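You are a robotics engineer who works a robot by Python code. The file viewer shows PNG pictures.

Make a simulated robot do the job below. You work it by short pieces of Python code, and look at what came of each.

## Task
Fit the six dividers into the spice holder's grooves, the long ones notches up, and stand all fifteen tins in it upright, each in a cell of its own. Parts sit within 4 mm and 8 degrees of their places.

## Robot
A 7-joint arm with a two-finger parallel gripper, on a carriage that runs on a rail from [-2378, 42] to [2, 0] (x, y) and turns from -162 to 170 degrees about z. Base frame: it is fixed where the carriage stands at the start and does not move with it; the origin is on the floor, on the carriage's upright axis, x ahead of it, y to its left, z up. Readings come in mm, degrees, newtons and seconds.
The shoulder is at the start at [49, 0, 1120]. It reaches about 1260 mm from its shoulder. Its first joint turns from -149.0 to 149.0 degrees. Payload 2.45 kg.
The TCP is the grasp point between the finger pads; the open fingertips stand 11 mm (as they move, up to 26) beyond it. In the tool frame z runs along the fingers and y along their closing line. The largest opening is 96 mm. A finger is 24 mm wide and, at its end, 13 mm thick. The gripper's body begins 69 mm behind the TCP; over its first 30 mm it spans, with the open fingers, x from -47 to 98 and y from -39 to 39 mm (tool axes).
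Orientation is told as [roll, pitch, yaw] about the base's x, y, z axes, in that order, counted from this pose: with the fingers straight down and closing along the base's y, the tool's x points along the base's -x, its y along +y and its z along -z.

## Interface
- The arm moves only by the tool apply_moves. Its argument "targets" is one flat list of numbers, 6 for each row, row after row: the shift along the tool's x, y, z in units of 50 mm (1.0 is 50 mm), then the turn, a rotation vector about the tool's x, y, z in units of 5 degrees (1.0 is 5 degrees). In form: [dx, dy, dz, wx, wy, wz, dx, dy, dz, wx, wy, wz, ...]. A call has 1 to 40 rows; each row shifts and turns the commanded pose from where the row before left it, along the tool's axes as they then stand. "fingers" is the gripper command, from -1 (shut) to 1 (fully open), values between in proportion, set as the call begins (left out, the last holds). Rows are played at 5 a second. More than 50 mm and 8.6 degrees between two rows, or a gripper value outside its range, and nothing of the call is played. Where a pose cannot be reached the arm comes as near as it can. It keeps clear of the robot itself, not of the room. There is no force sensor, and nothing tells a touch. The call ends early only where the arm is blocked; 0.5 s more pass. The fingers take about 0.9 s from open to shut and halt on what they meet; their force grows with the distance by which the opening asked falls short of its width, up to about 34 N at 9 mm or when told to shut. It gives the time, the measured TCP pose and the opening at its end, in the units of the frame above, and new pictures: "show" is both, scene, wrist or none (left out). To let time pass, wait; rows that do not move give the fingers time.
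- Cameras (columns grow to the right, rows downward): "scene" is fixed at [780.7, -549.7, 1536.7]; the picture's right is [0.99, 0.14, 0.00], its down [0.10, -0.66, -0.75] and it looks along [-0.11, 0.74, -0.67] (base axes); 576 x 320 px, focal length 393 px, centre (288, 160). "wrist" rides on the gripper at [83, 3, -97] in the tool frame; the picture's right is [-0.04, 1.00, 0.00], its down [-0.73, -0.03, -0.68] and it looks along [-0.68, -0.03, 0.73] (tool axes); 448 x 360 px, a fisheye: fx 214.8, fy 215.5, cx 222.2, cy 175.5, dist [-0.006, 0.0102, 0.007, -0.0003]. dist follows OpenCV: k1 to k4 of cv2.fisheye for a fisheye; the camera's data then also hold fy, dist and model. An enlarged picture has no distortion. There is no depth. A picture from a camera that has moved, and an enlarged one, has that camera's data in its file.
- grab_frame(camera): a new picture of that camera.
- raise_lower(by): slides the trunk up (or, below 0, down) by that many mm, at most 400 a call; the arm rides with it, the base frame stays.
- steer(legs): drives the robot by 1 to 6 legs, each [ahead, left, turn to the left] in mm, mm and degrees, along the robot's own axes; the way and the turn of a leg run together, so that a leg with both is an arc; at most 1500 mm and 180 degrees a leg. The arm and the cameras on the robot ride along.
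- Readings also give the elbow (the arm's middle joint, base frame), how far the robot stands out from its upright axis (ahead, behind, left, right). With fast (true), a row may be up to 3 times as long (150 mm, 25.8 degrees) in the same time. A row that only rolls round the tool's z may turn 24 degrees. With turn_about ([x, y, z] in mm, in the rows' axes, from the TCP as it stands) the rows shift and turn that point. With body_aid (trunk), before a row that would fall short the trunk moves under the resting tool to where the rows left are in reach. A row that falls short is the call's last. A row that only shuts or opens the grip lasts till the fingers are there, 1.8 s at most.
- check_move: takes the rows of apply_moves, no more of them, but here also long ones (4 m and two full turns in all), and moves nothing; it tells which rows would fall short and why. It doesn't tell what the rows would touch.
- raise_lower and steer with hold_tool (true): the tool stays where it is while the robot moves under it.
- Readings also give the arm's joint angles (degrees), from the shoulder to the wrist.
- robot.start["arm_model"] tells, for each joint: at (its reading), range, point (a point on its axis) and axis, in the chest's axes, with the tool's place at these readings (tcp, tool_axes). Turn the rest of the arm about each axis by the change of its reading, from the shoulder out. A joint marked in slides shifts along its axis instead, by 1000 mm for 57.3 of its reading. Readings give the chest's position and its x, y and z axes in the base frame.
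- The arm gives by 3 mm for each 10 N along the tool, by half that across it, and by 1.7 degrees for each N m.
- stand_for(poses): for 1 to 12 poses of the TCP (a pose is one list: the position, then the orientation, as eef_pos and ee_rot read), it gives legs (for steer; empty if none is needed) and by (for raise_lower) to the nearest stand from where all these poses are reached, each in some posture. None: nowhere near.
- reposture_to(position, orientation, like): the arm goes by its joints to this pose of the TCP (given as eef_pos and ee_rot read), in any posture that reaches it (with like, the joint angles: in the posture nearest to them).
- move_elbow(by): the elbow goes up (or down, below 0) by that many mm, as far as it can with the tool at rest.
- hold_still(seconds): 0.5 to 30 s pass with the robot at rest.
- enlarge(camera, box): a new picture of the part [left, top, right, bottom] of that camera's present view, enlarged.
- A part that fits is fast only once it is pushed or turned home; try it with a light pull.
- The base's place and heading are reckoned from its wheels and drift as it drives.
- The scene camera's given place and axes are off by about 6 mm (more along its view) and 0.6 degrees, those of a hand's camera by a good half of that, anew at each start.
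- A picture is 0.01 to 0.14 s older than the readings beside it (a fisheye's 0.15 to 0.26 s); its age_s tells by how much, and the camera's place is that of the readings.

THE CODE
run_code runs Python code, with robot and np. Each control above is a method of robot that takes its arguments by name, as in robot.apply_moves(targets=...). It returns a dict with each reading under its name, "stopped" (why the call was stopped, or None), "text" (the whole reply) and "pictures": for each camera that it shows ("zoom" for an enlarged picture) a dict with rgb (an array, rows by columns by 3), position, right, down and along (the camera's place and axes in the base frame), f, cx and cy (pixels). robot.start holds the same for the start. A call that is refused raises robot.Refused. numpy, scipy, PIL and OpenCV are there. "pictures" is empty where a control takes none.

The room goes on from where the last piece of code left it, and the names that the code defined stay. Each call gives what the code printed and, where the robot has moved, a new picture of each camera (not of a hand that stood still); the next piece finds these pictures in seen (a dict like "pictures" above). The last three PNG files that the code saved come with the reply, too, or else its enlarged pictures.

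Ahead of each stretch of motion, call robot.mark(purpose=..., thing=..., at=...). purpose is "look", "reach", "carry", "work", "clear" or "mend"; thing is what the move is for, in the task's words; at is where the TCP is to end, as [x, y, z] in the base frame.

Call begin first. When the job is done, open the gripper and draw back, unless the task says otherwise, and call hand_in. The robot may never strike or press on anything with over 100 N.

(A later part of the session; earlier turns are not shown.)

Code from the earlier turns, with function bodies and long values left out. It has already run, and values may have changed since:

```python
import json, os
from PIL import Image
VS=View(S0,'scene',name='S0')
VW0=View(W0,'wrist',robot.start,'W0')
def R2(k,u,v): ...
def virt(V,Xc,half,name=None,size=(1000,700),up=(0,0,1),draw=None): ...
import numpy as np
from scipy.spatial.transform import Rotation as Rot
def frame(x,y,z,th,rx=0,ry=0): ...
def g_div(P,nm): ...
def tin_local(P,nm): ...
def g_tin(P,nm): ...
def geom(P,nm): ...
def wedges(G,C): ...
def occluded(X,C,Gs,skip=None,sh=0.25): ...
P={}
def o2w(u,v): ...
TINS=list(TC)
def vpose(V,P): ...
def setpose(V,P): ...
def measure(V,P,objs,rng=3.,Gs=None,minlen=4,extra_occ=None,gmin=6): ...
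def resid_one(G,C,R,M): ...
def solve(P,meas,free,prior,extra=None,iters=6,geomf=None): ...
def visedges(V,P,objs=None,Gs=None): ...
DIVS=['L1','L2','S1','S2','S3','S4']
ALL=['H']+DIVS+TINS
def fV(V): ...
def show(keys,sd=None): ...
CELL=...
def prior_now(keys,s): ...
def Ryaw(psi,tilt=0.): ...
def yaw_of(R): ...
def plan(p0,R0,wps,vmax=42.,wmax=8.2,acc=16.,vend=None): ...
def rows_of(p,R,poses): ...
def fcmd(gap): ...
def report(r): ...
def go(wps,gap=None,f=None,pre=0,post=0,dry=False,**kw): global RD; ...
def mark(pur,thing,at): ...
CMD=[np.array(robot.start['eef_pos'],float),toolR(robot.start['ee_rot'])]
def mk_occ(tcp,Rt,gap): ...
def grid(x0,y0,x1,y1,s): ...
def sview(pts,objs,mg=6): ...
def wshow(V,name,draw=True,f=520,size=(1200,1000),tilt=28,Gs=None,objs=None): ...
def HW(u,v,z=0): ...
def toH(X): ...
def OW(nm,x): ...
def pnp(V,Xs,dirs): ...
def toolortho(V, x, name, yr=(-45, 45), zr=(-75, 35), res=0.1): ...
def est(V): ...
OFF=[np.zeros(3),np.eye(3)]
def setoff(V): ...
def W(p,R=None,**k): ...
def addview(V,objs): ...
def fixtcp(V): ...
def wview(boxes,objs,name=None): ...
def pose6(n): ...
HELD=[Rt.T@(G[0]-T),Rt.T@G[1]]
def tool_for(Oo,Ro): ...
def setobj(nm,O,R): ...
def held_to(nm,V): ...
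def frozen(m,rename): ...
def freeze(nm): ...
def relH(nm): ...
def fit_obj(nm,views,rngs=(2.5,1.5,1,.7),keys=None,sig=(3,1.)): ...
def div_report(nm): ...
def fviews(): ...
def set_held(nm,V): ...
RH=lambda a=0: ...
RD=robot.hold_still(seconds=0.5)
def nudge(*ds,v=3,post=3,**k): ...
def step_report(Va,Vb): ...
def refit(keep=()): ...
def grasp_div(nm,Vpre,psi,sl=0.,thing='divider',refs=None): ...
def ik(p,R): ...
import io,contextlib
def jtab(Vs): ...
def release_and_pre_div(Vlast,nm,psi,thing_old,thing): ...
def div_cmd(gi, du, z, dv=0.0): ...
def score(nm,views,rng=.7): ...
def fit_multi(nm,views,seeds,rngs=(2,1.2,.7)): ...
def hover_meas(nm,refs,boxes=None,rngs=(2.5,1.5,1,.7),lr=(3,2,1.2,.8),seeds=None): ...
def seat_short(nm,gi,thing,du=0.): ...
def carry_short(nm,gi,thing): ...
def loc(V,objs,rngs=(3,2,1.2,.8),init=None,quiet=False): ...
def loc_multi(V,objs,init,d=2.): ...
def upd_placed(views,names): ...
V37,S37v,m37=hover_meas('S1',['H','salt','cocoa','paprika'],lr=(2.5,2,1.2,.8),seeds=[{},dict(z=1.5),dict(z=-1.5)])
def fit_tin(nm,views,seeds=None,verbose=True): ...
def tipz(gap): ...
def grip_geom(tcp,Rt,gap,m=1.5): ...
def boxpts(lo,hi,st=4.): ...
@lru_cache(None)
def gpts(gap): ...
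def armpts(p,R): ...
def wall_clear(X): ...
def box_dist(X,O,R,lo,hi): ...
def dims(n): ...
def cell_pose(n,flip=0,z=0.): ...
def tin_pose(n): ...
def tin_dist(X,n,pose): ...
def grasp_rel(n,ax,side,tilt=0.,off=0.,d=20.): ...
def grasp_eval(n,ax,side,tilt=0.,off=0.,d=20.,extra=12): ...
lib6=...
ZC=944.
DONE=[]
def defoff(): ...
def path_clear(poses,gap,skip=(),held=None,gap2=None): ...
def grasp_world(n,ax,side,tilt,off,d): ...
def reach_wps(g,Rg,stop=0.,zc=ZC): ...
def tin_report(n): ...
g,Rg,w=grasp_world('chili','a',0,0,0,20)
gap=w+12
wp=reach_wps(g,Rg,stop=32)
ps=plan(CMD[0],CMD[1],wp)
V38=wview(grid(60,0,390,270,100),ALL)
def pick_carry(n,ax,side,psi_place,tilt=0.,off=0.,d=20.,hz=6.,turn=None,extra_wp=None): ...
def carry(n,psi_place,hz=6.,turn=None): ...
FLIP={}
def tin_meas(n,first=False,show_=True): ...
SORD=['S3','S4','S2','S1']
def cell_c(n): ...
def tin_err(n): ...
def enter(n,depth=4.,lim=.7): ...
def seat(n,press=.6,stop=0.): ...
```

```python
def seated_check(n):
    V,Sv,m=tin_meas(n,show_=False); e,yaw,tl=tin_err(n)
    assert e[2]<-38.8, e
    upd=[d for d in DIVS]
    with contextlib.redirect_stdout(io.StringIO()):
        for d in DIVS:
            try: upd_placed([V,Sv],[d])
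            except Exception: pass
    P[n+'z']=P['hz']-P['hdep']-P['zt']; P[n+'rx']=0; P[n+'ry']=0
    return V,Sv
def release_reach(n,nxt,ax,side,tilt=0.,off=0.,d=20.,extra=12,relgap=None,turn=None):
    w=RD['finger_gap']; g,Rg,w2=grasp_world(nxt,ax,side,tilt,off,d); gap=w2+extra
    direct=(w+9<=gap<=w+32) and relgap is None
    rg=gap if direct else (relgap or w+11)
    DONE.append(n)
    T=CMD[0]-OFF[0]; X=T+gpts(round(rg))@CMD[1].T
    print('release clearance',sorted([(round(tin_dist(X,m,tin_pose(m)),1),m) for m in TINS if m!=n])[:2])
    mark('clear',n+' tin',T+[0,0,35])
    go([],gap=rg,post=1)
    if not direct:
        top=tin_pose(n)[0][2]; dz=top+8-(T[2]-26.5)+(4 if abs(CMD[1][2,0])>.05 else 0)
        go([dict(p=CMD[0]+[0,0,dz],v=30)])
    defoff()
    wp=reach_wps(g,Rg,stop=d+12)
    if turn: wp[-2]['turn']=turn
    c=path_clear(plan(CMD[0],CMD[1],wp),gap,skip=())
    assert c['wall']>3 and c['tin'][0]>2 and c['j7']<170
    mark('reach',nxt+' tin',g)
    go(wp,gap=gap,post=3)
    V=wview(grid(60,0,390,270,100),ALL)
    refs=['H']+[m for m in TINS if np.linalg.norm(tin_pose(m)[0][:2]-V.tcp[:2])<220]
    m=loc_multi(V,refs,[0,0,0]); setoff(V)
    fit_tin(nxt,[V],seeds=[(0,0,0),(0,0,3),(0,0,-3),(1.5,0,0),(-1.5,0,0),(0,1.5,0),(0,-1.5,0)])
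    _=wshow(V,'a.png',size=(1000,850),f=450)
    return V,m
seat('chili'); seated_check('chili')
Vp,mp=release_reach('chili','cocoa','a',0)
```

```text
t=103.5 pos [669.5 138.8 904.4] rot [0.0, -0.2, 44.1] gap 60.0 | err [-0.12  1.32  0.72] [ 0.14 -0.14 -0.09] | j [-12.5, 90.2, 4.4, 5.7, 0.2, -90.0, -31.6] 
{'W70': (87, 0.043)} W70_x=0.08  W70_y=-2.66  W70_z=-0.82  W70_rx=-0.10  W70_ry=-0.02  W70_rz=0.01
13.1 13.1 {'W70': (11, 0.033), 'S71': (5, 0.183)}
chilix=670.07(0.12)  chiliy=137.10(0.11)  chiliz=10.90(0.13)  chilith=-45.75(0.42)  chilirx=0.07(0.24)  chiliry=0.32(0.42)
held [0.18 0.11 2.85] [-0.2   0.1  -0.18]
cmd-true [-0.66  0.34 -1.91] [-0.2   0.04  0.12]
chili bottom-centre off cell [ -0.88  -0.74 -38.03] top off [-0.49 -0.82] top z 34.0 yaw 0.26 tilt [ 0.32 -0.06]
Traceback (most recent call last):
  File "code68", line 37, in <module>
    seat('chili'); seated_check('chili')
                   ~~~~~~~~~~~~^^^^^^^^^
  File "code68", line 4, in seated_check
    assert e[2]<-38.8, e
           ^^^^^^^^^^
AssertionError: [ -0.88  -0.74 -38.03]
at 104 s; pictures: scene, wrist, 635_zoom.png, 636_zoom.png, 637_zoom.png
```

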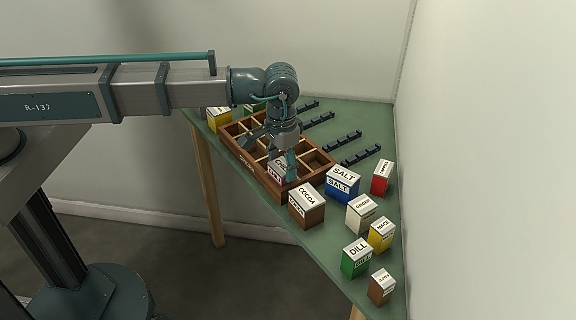

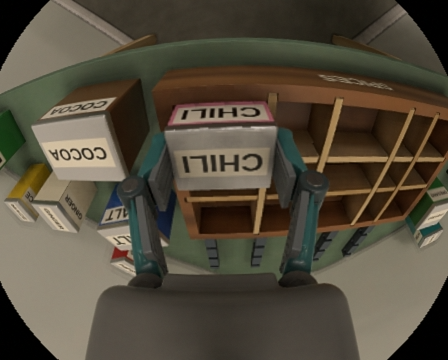

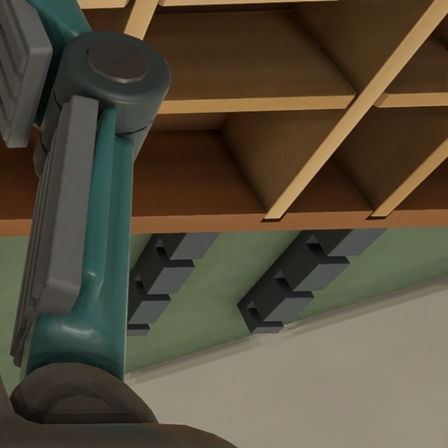

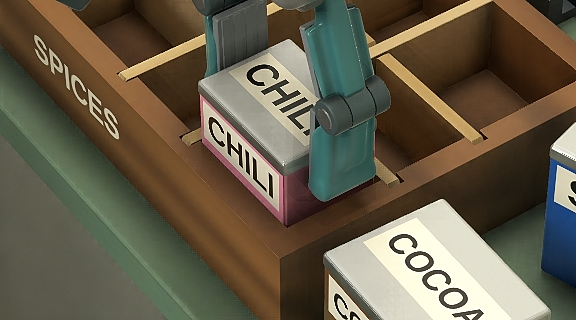

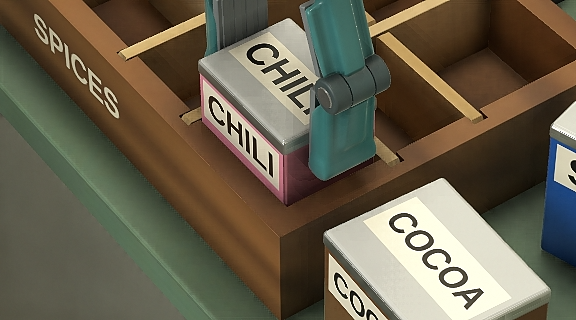

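```python
def seat(n,press=1.,stop=0.):
    e,yaw,tl=tin_err(n); o,_=relH(n); u,v=cell_c(n)
    assert e[2]<-2, e
    c=(np.array(e[:2])+o[:2]-[u,v])/2
    dz=-(P['hdep']+e[2])-press+stop
    p=CMD[0]+RH()@np.array([-c[0],-c[1],0])*.7
    mark('carry',n+' tin',p+[0,0,dz]-OFF[0])
    go([dict(p=p+[0,0,dz+5],v=14),dict(p=p+[0,0,dz],v=6)],post=3)
def settle_model(n): P[n+'z']=P['hz']-P['hdep']-P['zt']; P[n+'rx']=0; P[n+'ry']=0
def seated_check(n):
    V,Sv,m=tin_meas(n); e,yaw,tl=tin_err(n)
    assert e[2]<-37.3, e
    with contextlib.redirect_stdout(io.StringIO()):
        for d in DIVS:
            try: upd_placed([V,Sv],[d])
            except Exception: pass
    print('dividers',[round(float(relH(d)[0][0]),2) for d in SORD],[round(float(relH(d)[0][1]),2) for d in ('L2','L1')])
    settle_model(n); return V,Sv
settle_model('chili')
Vp,mp=release_reach('chili','cocoa','a',0)
```

```text
release clearance [(15.1, 'cocoa'), (65.9, 'salt')]
t=104.3 pos [669.4 137.5 904.3] rot [0.0, -0.2, 44.1] gap 82.1 | err [-0.22  0.02  0.62] [ 0.14 -0.14 -0.09] | j [-12.4, 90.1, 4.4, 5.7, 0.2, -89.9, -31.7] 
clearances: wall 174.0 holder 20.3 j7 36 tin (10.9, 'chili') 8 rows
t=106.6 pos [739.   56.3 924.2] rot [-0.3, 0.0, 41.3] gap 82.1 | err [ 1.13 -1.51 -0.09] [-0.23 -0.2   0.15] | j [-4.7, 91.7, 6.0, 7.3, -0.1, -91.6, -36.6] 
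67.0 66.1 33.5 22.8 66.1 {'W72': (81, 0.094)} W72_x=0.46  W72_y=-2.84  W72_z=0.15  W72_rx=0.01  W72_ry=-0.02  W72_rz=0.09
cmd-true [-0.77  2.93  0.59] [ 0.08  0.15 -0.16]
cocoa 17.0 [np.float64(-0.07), np.float64(0.0), np.float64(-0.09)] [np.float64(738.4), np.float64(57.61), np.float64(-49.14)]
at 107 s; pictures: scene, wrist, a.png
```

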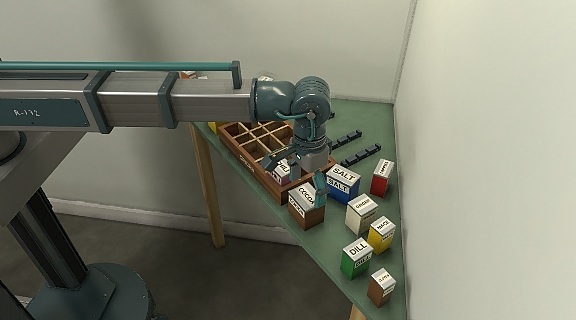

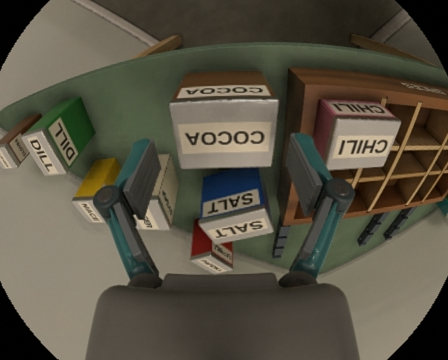

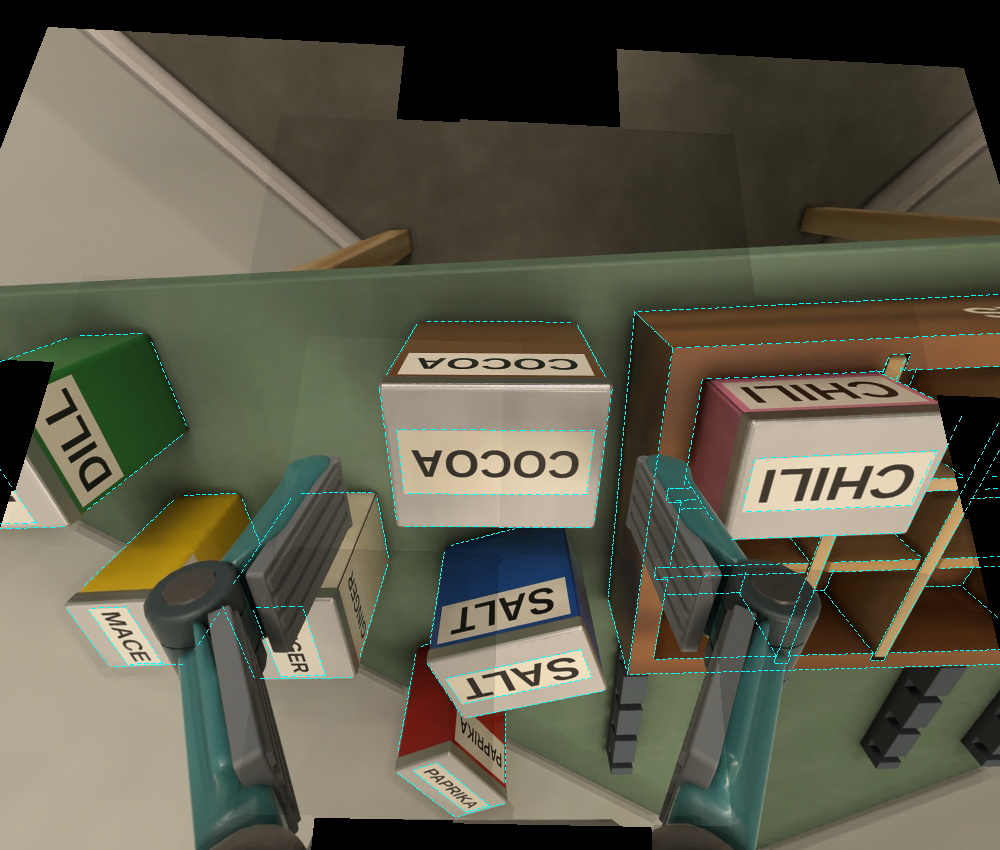

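```python
def defoff(p=None):
    y=255 if p is None else p[1]
    OFF[0]=np.array([-.8,.1+(250-y)*.008,-.1]); OFF[1]=Rot.from_rotvec(np.radians([0,0,.1])).as_matrix()
import inspect
def carry(n,psi_place,hz=6.,turn=None):
    T=CMD[0].copy(); R0=CMD[1].copy()
    for flip in (0,1):
        hov,Rh=tool_for(*cell_pose(n,flip,P['hdep']+hz))
        if abs((yaw_of(Rh)-psi_place+180)%360-180)<20: break
    else: raise RuntimeError('no flip')
    FLIP[n]=flip; defoff(hov)
    zc=hov[2]-hz+32.2+13
    wp=[dict(p=[T[0],T[1],zc],blend=12,v=35),W([hov[0],hov[1],zc],Rh,blend=12,**({'turn':turn} if turn else {})),W(hov,Rh,v=16)]
    c=path_clear(plan(CMD[0],CMD[1],wp),RD['finger_gap'],held=n)
    assert c['wall']>3 and c['tin'][0]>3 and c['j7']<170
    mark('carry',n+' tin',hov)
    go(wp,post=3)
    return tin_meas(n,first=True)
def release_reach(n,nxt,ax,side,tilt=0.,off=0.,d=20.,extra=12,relgap=None,turn=None,keep=None):
    w=RD['finger_gap']; g,Rg,w2=grasp_world(nxt,ax,side,tilt,off,d); gap=w2+extra
    direct=(w+9<=gap<=w+32) and relgap is None
    rg=gap if direct else (relgap or w+11)
    DONE.append(n)
    T=CMD[0]-OFF[0]; X=T+gpts(round(rg))@CMD[1].T
    print('release clearance',sorted([(round(tin_dist(X,m,tin_pose(m)),1),m) for m in TINS if m!=n])[:2])
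    mark('clear',n+' tin',T+[0,0,35])
    go([],gap=rg,post=1)
    if not direct:
        top=tin_pose(n)[0][2]; dz=top+8-(T[2]-26.5)+(4 if abs(CMD[1][2,0])>.05 else 0)
        go([dict(p=CMD[0]+[0,0,dz],v=30)])
    return reach(nxt,ax,side,tilt,off,d,extra,turn)
def reach(nxt,ax,side,tilt=0.,off=0.,d=20.,extra=12,turn=None):
    g,Rg,w2=grasp_world(nxt,ax,side,tilt,off,d); gap=w2+extra
    defoff(g)
    wp=reach_wps(g,Rg,stop=d+12+12*abs(np.sin(np.radians(tilt))))
    if turn: wp[-2]['turn']=turn
    c=path_clear(plan(CMD[0],CMD[1],wp),gap,skip=())
    assert c['wall']>3 and c['tin'][0]>2 and c['j7']<170
    mark('reach',nxt+' tin',g)
    go(wp,gap=gap,post=3)
    V=wview(grid(60,0,390,270,100),ALL)
    refs=['H']+[m for m in TINS if np.linalg.norm(tin_pose(m)[0][:2]-V.tcp[:2])<220 and m not in DONE]
    m=loc_multi(V,refs,list((V.cmd[0]-OFF[0]-V.tcp)*.6)); setoff(V)
    fit_tin(nxt,[V],seeds=[(0,0,0),(0,0,3),(0,0,-3),(1.5,0,0),(-1.5,0,0),(0,1.5,0),(0,-1.5,0)])
    _=wshow(V,'a.png',size=(1000,850),f=450)
    return V,m
Vh,Sh,mh=pick_carry('cocoa','a',0,44)
```

```text
clearances: wall 174.0 holder 9.3 j7 36 tin (19.9, 'chili') 3 rows
t=107.7 pos [736.5  60.3 892. ] rot [-0.2, 0.0, 40.9] gap 82.1 | err [-1.13 -0.24 -1.08] [-0.24 -0.28  0.2 ] | j [-5.1, 89.1, 6.0, 7.2, -0.1, -89.0, -35.7] 
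t=109.1 pos [737.1  60.7 892.6] rot [-0.1, 0.0, 40.8] gap 69.8 | err [-0.53  0.16 -0.48] [-0.16 -0.21  0.1 ] | j [-5.0, 89.1, 6.0, 7.2, 0.0, -89.1, -35.8] 
clearances: wall 176.8 holder 11.8 j7 36 tin (13.3, 'chili') 13 rows
t=112.4 pos [659.2 296.9 945.5] rot [-0.1, 0.0, 44.0] gap 69.8 | err [ 0.38  1.96 -1.9 ] [-0.07 -0.07 -0.09] | j [-25.8, 93.6, 5.7, 6.8, -0.1, -93.5, -18.1] 
133.9 133.9 133.9 133.9 133.9 {'W73': (151, 0.056)} W73_x=0.74  W73_y=0.04  W73_z=-0.15  W73_rx=-0.10  W73_ry=0.16  W73_rz=0.10
18.5 19.1 18.5 18.4 19.6 18.2 19.1 {'W73': (13, 0.111), 'S74': (13, 0.195)}
cocoax=657.94(0.11)  cocoay=294.44(0.10)  cocoaz=54.02(0.11)  cocoath=-45.97(0.24)  cocoarx=-0.42(0.12)  cocoary=0.04(0.19)
held [0.72 0.33 0.46] [-0.2   0.27 -0.08]
cmd-true [0.13 0.23 1.08] [0.22 0.01 0.14]
cocoa bottom-centre off cell [-0.26 -2.26  5.09] top off [-0.22 -1.74] top z 77.1 yaw 0.04 tilt [0.04 0.42]
at 112 s; pictures: scene, wrist, a.png
```

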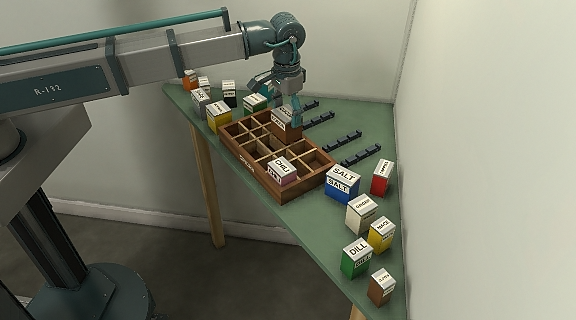

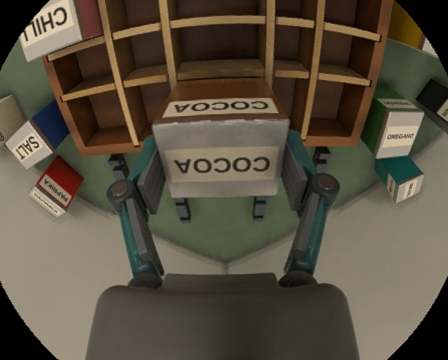

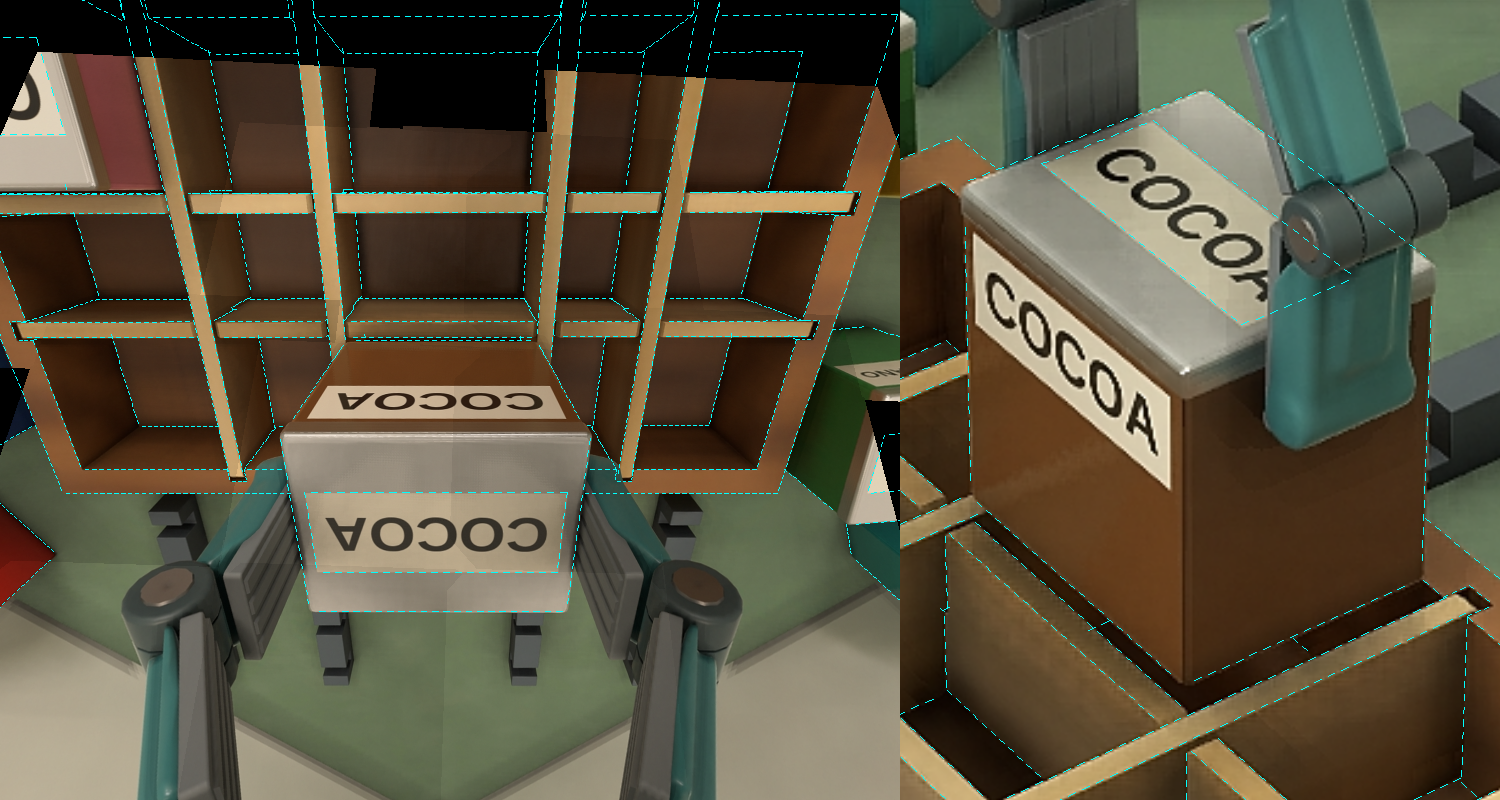

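```python
Vh,Sh,mh=enter('cocoa')
```

```text
t=113.9 pos [660.6 297.4 937.4] rot [-0.1, 0.0, 44.0] gap 69.8 | err [-0.03  1.08 -0.91] [-0.07 -0.07 -0.09] | j [-25.9, 92.8, 5.7, 6.9, -0.1, -92.8, -18.1] 
{'W75': (148, 0.054)} W75_x=0.78  W75_y=-0.88  W75_z=0.81  W75_rx=0.02  W75_ry=0.05  W75_rz=0.06
17.7 16.6 {'W75': (13, 0.051), 'S76': (9, 0.111)}
cocoax=659.80(0.10)  cocoay=295.65(0.11)  cocoaz=44.72(0.12)  cocoath=-46.26(0.24)  cocoarx=-0.91(0.12)  cocoary=-0.36(0.18)
held [0.74 0.43 0.34] [0.2  0.87 0.21]
cmd-true [-0.01  0.47  1.41] [0.14 0.08 0.14]
cocoa bottom-centre off cell [ 0.66 -0.71 -4.21] top off [0.21 0.44] top z 67.8 yaw -0.25 tilt [-0.36  0.91]
at 114 s; pictures: scene, wrist, a.png
```

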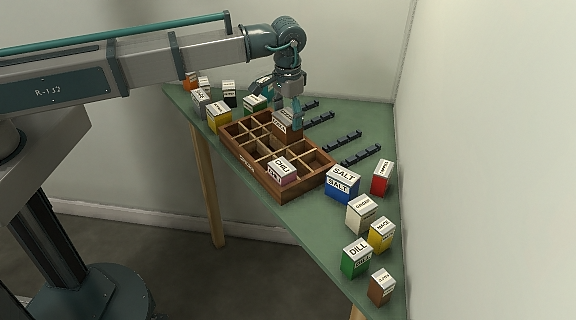

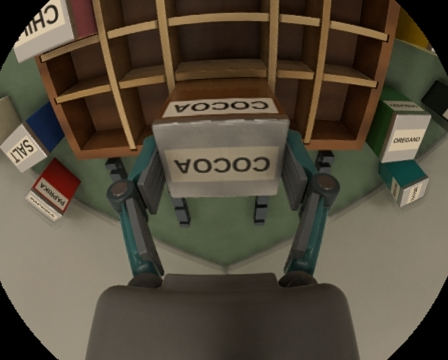

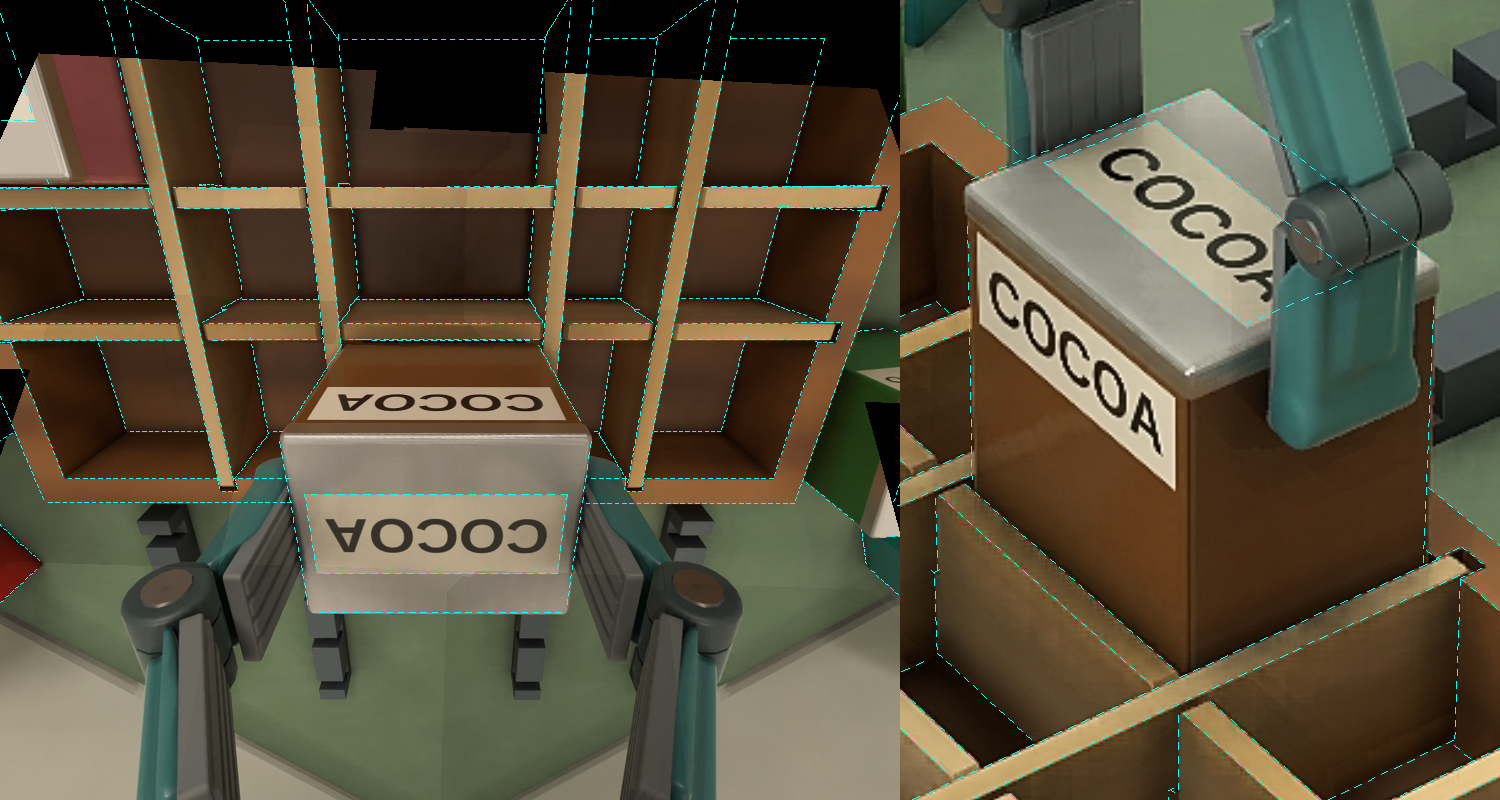

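```python
seat('cocoa'); seated_check('cocoa')
Vp,mp=release_reach('cocoa','salt','a',0)
```

```text
t=115.4 pos [660.3 295.3 900.7] rot [-0.2, 0.0, 44.0] gap 69.8 | err [-0.19 -1.31 -0.77] [-0.14 -0.14 -0.09] | j [-25.9, 89.9, 5.7, 6.8, -0.2, -89.8, -18.1] 
{'W77': (109, 0.061)} W77_x=2.20  W77_y=-1.34  W77_z=0.50  W77_rx=-0.02  W77_ry=0.03  W77_rz=0.04
12.2 12.5 {'W77': (11, 0.105), 'S78': (4, 0.068)}
cocoax=659.70(0.10)  cocoay=295.83(0.13)  cocoaz=8.82(0.14)  cocoath=-45.33(0.30)  cocoarx=-0.11(0.23)  cocoary=0.74(0.37)
held [0.35 0.22 0.79] [-0.93  0.05 -0.72]
cmd-true [0.39 0.69 0.01] [0.18 0.08 0.14]
cocoa bottom-centre off cell [ -0.93   0.34 -40.1 ] top off [0.   0.49] top z 31.9 yaw 0.68 tilt [0.74 0.12]
dividers [-87.83, -48.95, 28.6, 77.54] [-27.11, 16.15]
release clearance [(77.5, 'chili'), (97.9, 'oregano')]
t=116.2 pos [660.3 295.3 900.7] rot [-0.2, 0.0, 44.0] gap 82.5 | err [-0.19 -1.31 -0.77] [-0.14 -0.14 -0.09] | j [-25.9, 89.9, 5.7, 6.8, -0.2, -89.8, -18.1] 
clearances: wall 88.5 holder 18.5 j7 50 tin (4.6, 'cocoa') 10 rows
t=118.9 pos [815.2 141.3 924.6] rot [0.1, 0.2, 60.0] gap 82.5 | err [-1.02  1.04  0.21] [-0.12  0.19 -0.31] | j [-10.5, 91.6, 8.7, 9.7, -0.2, -91.7, -49.7] 
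55.7 55.7 55.7 55.7 55.7 {'W79': (63, 0.072)} W79_x=1.48  W79_y=-0.85  W79_z=-0.03  W79_rx=-0.05  W79_ry=0.03  W79_rz=0.06
cmd-true [-1.52  0.07 -0.65] [ 0.17 -0.13  0.15]
salt 15.0 [np.float64(-0.07), np.float64(-0.04), np.float64(-0.02)] [np.float64(816.95), np.float64(139.24), np.float64(-29.81)]
at 119 s; pictures: scene, wrist, a.png
```

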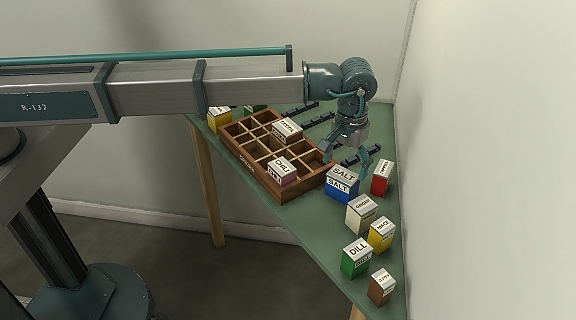

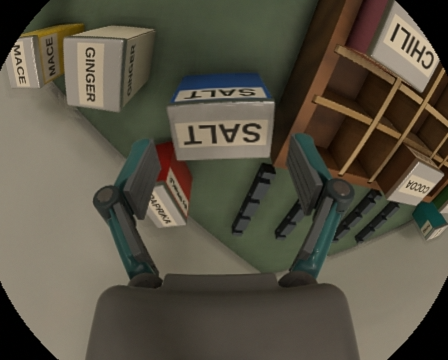

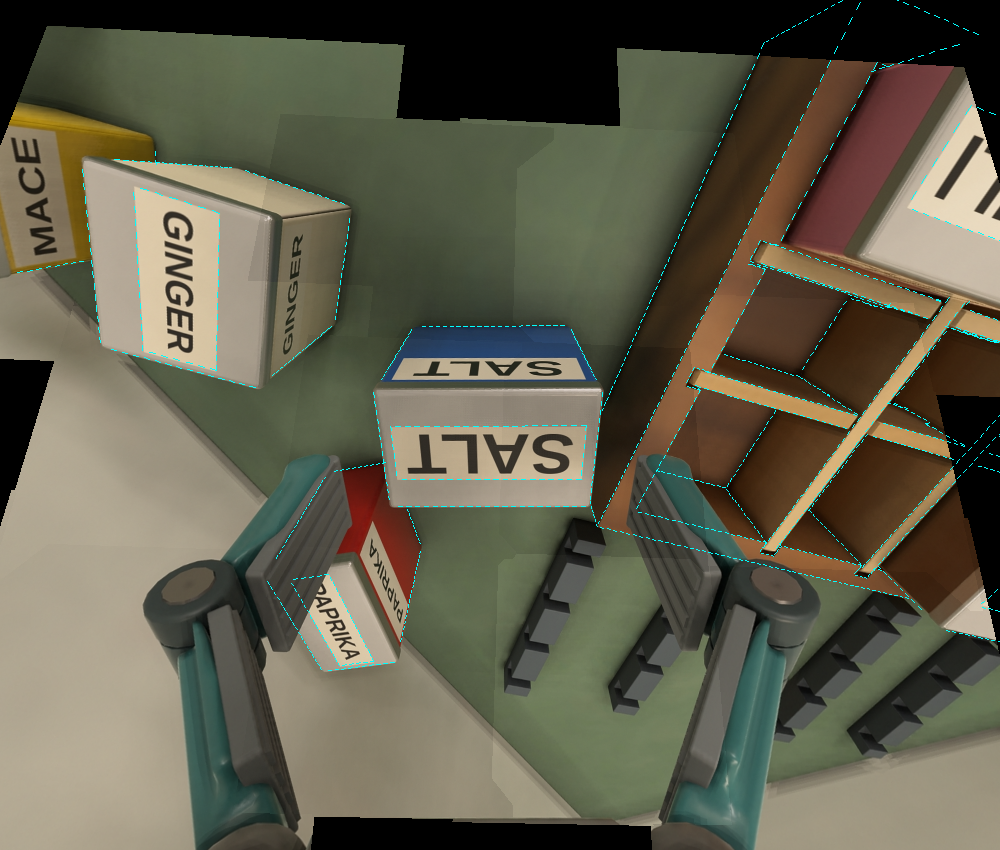

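```python
Vh,Sh,mh=pick_carry('salt','a',0,44,d=18)
```

```text
clearances: wall 88.0 holder 8.9 j7 50 tin (18.3, 'ginger') 3 rows
t=120.0 pos [814.  139.  892.9] rot [0.1, -0.3, 60.1] gap 82.5 | err [-1.43 -0.31 -0.94] [ 0.14  0.07 -0.23] | j [-10.3, 89.2, 8.6, 9.6, 0.2, -89.0, -49.8] 
t=121.2 pos [813.5 140.6 893.4] rot [0.1, -0.3, 60.1] gap 69.9 | err [-1.93  1.29 -0.44] [ 0.14  0.07 -0.23] | j [-10.3, 89.2, 8.6, 9.6, 0.2, -89.0, -49.8] 
clearances: wall 94.6 holder 9.8 j7 50 tin (13.3, 'chili') 13 rows
t=124.5 pos [585.6 224.1 948. ] rot [-0.2, 0.0, 43.9] gap 69.9 | err [-0.21 -0.88 -1.4 ] [-0.14 -0.14 -0.19] | j [-22.7, 94.4, 3.0, 4.0, -0.1, -94.4, -21.2] 
73.7 38.5 73.8 35.6 73.7 {'W80': (84, 0.055)} W80_x=-0.65  W80_y=-1.23  W80_z=1.18  W80_rx=-0.05  W80_ry=0.06  W80_rz=0.04
12.5 10.5 19.4 8.4 6.9 19.4 8.7 {'W80': (13, 0.059), 'S81': (9, 0.073)}
saltx=585.35(0.11)  salty=224.05(0.11)  saltz=55.89(0.12)  saltth=-46.15(0.20)  saltrx=-0.39(0.11)  saltry=-0.11(0.17)
held [-1.5   0.39  0.98] [-0.03  0.4   0.01]
cmd-true [1.28 2.25 0.69] [0.1  0.1  0.24]
salt bottom-centre off cell [ 0.12 -1.84  6.96] top off [-0.02 -1.34] top z 79.0 yaw -0.14 tilt [-0.11  0.4 ]
at 125 s; pictures: scene, wrist, a.png
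```

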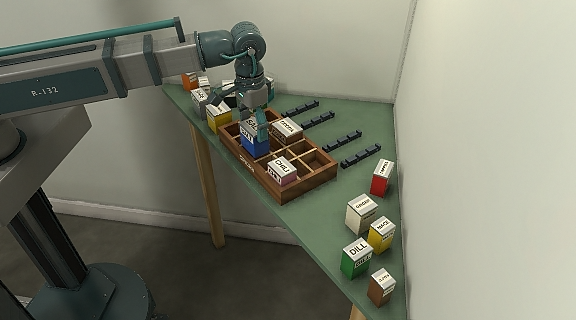

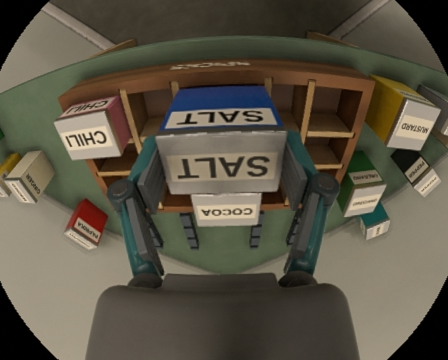

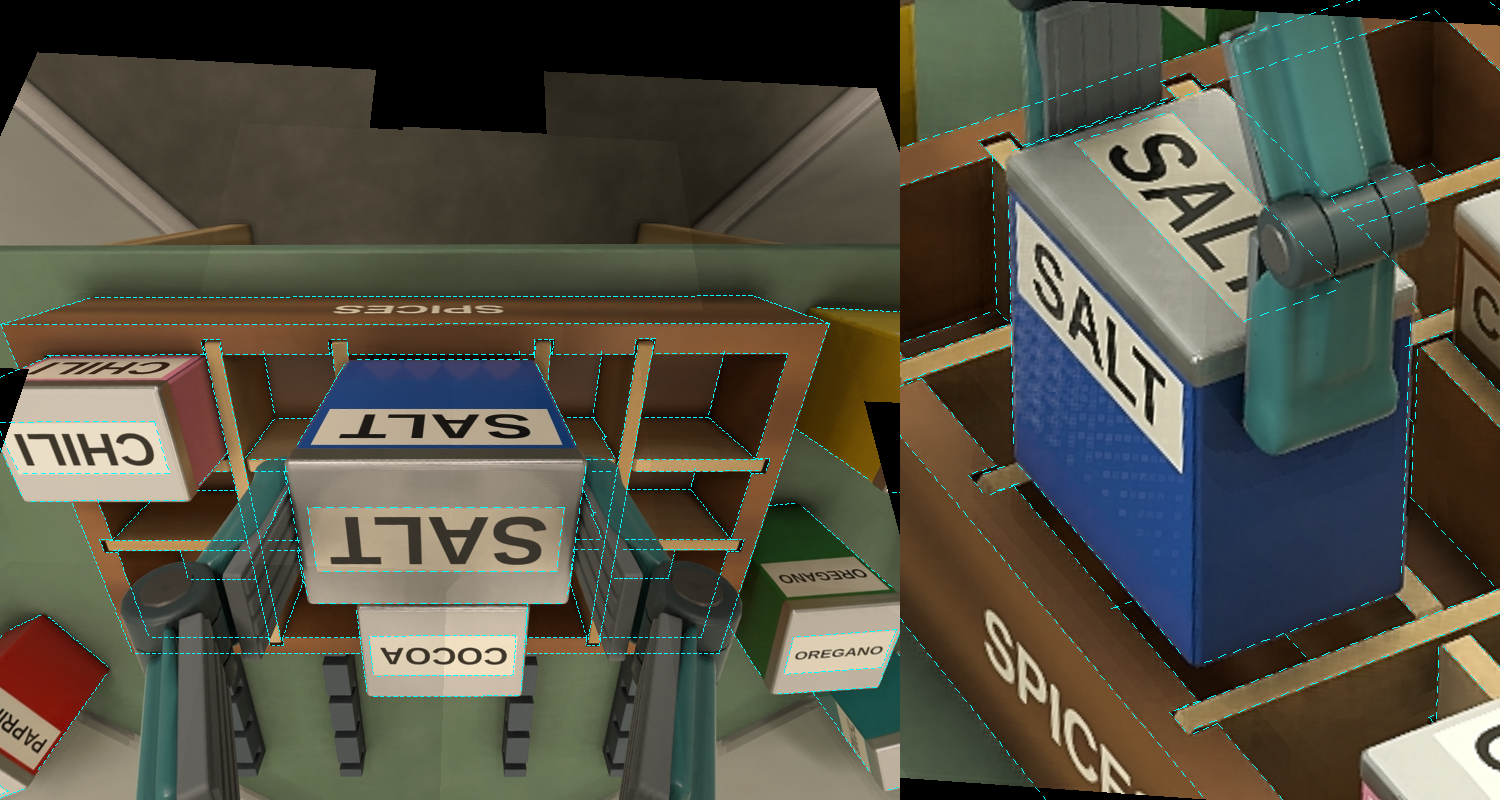

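```python
Vh,Sh,mh=enter('salt')
seat('salt'); seated_check('salt'); os.replace('a.png','b.png')
Vp,mp=release_reach('salt','mustard','a',0,d=18)
```

```text
t=126.0 pos [587.8 225.6 938.7] rot [-0.2, 0.0, 43.9] gap 69.9 | err [ 0.75 -0.74  0.26] [-0.14 -0.14 -0.19] | j [-22.9, 93.4, 3.1, 4.0, -0.1, -93.4, -21.1] 
{'W82': (81, 0.056)} W82_x=0.25  W82_y=-1.99  W82_z=-0.28  W82_rx=0.02  W82_ry=-0.04  W82_rz=0.03
20.3 20.3 {'W82': (14, 0.07), 'S83': (8, 0.038)}
saltx=587.22(0.10)  salty=226.91(0.11)  saltz=45.57(0.12)  saltth=-46.06(0.20)  saltrx=-0.40(0.11)  saltry=-0.11(0.17)
held [-1.4   0.44  0.85] [-0.03  0.34 -0.04]
cmd-true [0.53 0.72 0.18] [0.14 0.05 0.19]
salt bottom-centre off cell [-0.64  1.49 -3.36] top off [-0.78  2.  ] top z 68.6 yaw -0.05 tilt [-0.11  0.4 ]
t=127.5 pos [585.4 225.5 901.9] rot [-0.1, -0.3, 44.1] gap 69.9 | err [-1.12  0.37  1.15] [ 0.14 -0.29  0.01] | j [-22.7, 89.8, 3.0, 3.9, 0.0, -89.6, -21.2] 
{'W84': (80, 0.045)} W84_x=0.67  W84_y=-1.53  W84_z=-0.30  W84_rx=-0.05  W84_ry=0.04  W84_rz=-0.01
13.3 13.3 {'W84': (10, 0.052), 'S85': (5, 0.071)}
saltx=586.72(0.13)  salty=225.64(0.12)  saltz=9.09(0.13)  saltth=-45.69(0.35)  saltrx=-0.46(0.25)  saltry=0.46(0.38)
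held [-1.56  0.24  1.02] [-0.52  0.64 -0.42]
cmd-true [ 0.76  0.74 -1.19] [-0.08  0.17  0.2 ]
salt bottom-centre off cell [ -0.79   0.17 -39.84] top off [-0.22  0.75] top z 32.2 yaw 0.32 tilt [0.45 0.47]
dividers [-87.78, -48.87, 28.62, 77.46] [-26.91, 16.08]
release clearance [(37.8, 'chili'), (62.9, 'cocoa')]
t=128.5 pos [586.6 223.8 900.4] rot [-0.1, -0.3, 44.1] gap 81.2 | err [ 0.08 -1.33 -0.35] [ 0.14 -0.29  0.01] | j [-22.6, 89.6, 3.0, 3.9, 0.0, -89.4, -21.3] 
t=129.7 pos [587.4 225.1 933.5] rot [-0.1, -0.3, 44.1] gap 81.2 | err [ 0.88 -0.03 -0.61] [ 0.14 -0.29  0.01] | j [-22.6, 93.0, 3.1, 4.0, 0.0, -92.7, -21.3] 
clearances: wall 174.9 holder 38.3 j7 21 tin (15.6, 'salt') 9 rows
t=132.1 pos [445.7 366.3 927.9] rot [0.0, -0.1, 41.2] gap 72.4 | err [-0.09 -0.74  1.2 ] [ 0.07 -0.08  0.15] | j [-42.7, 92.6, 1.9, 2.7, 0.0, -92.5, 1.6] 
55.6 55.6 55.5 55.6 55.6 {'W86': (67, 0.09)} W86_x=-0.91  W86_y=-0.03  W86_z=0.18  W86_rx=0.00  W86_ry=0.05  W86_rz=-0.02
cmd-true [ 1.07  0.17 -1.07] [-0.08  0.06 -0.05]
mustard 15.1 [np.float64(-0.01), np.float64(-0.08), np.float64(-0.05)] [np.float64(446.58), np.float64(367.8), np.float64(-49.1)]
at 132 s; pictures: scene, wrist, b.png, a.png
```

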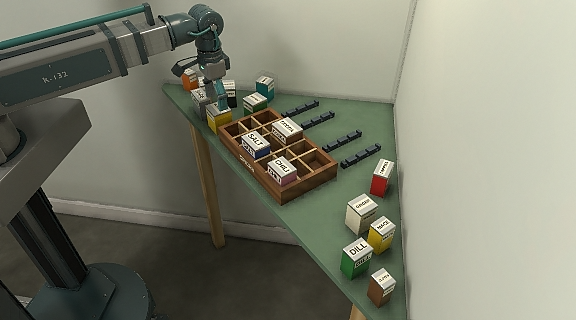

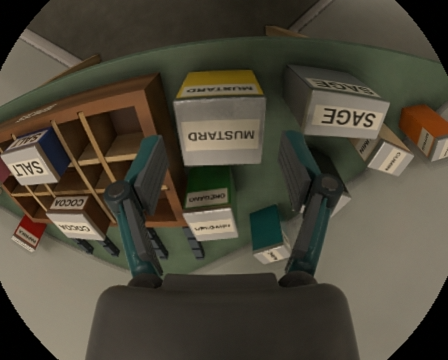

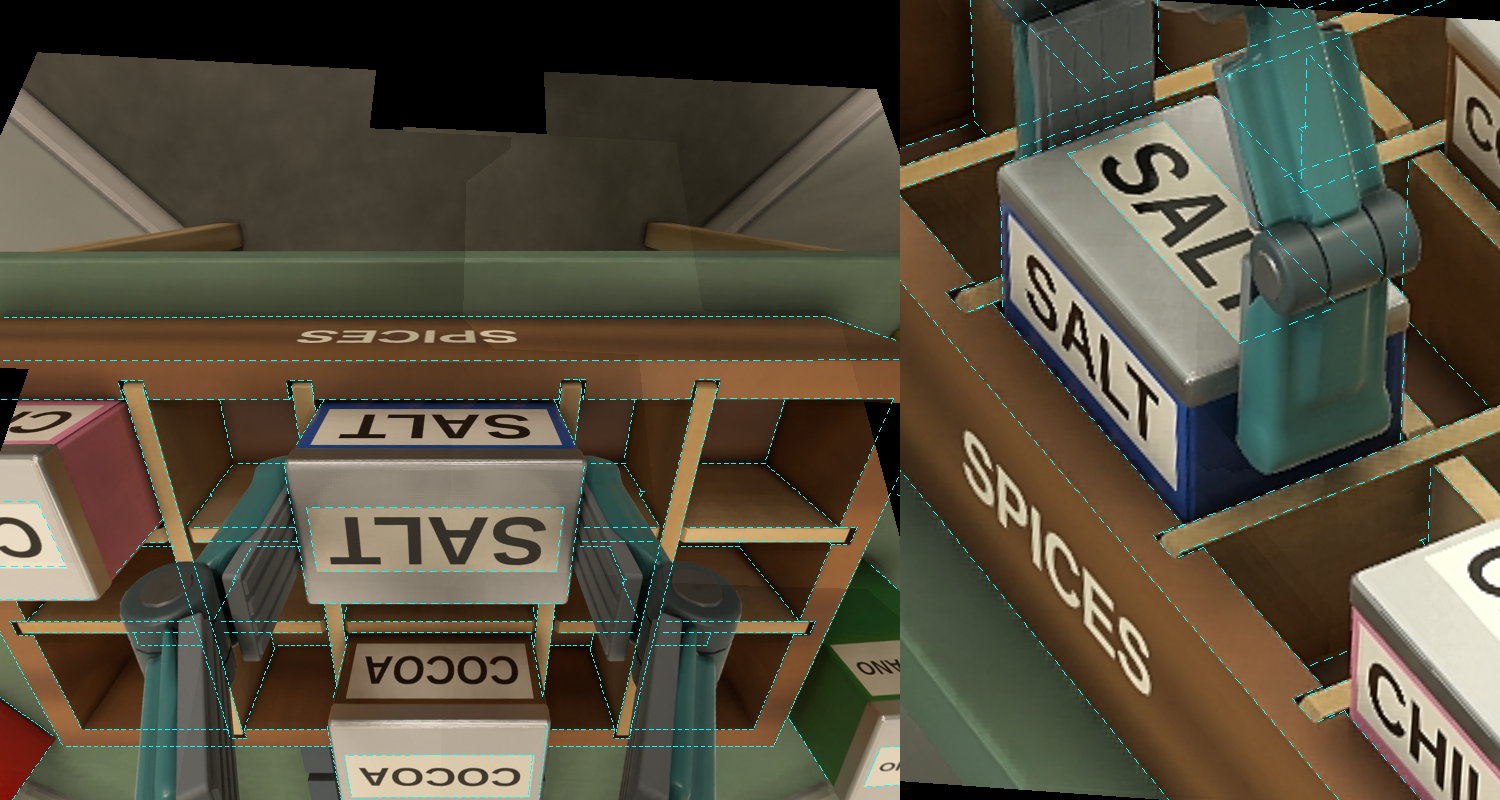

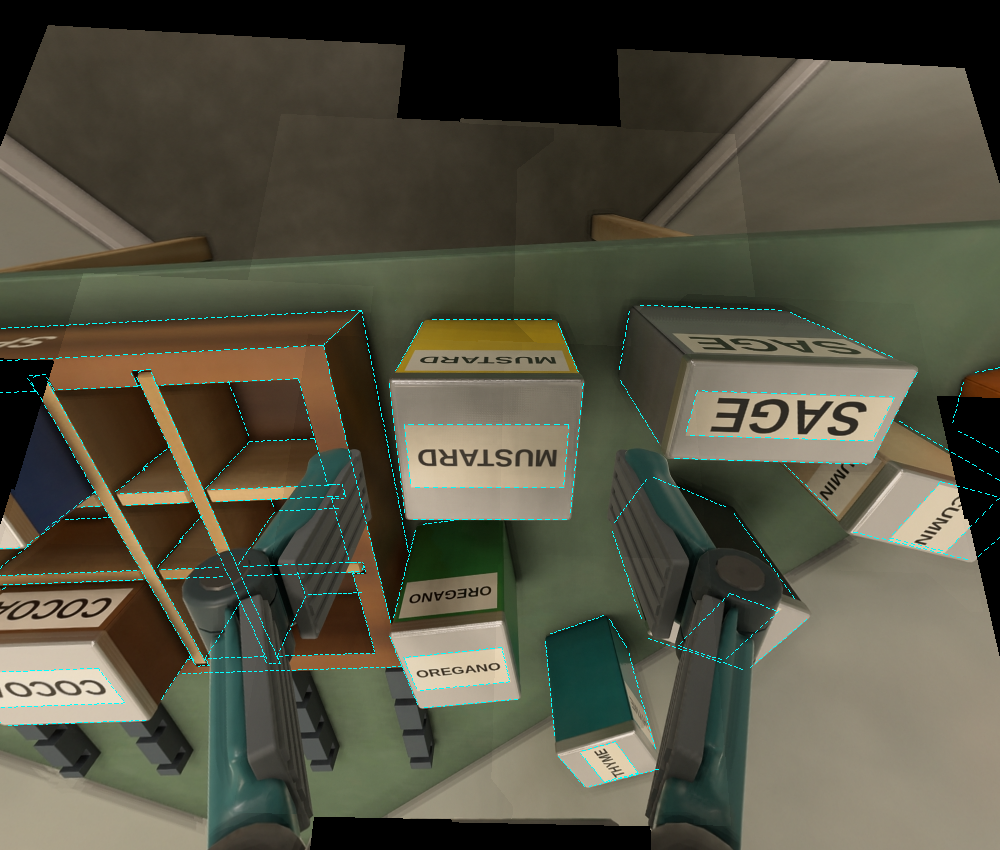

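```python
Vm=Vp
Vh,Sh,mh=pick_carry('mustard','a',0,44,d=18)
```

```text
clearances: wall 174.8 holder 9.6 j7 2 tin (11.1, 'sage') 3 rows
t=133.2 pos [447.5 367.4 895.3] rot [0.0, -0.1, 40.5] gap 72.4 | err [-0.15 -0.57 -0.43] [ 0.14 -0.13 -0.34] | j [-42.6, 89.2, 1.9, 2.8, 0.0, -89.1, 2.0] 
t=134.4 pos [447.4 367.3 895.3] rot [0.0, -0.1, 40.5] gap 60.0 | err [-0.25 -0.67 -0.43] [ 0.14 -0.13 -0.34] | j [-42.6, 89.2, 1.9, 2.8, 0.0, -89.1, 2.0] 
clearances: wall 175.0 holder 12.0 j7 28 tin (13.3, 'cocoa') 15 rows
t=138.1 pos [741.9 209.8 952.3] rot [-0.1, -0.1, 43.8] gap 60.0 | err [-1.49  1.78  0.59] [-0.   -0.14 -0.29] | j [-16.8, 93.8, 7.2, 7.9, -0.1, -93.7, -27.0] 
75.3 54.6 75.3 75.0 75.3 {'W87': (92, 0.049)} W87_x=1.07  W87_y=-2.40  W87_z=0.51  W87_rx=-0.13  W87_ry=0.01  W87_rz=0.16
24.9 24.9 24.9 14.8 17.4 24.9 24.9 {'W87': (16, 0.094), 'S88': (13, 0.056)}
mustardx=741.77(0.09)  mustardy=208.82(0.09)  mustardz=55.66(0.10)  mustardth=-45.75(0.22)  mustardrx=-0.36(0.11)  mustardry=0.06(0.15)
held [-0.28  0.18  3.83] [-0.22  0.35 -0.41]
cmd-true [ 1.7  -0.48  0.39] [0.12 0.1  0.26]
mustard bottom-centre off cell [-2.25 -1.34  6.73] top off [-2.17 -0.88] top z 78.7 yaw 0.25 tilt [0.06 0.36]
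at 138 s; pictures: scene, wrist, a.png
```

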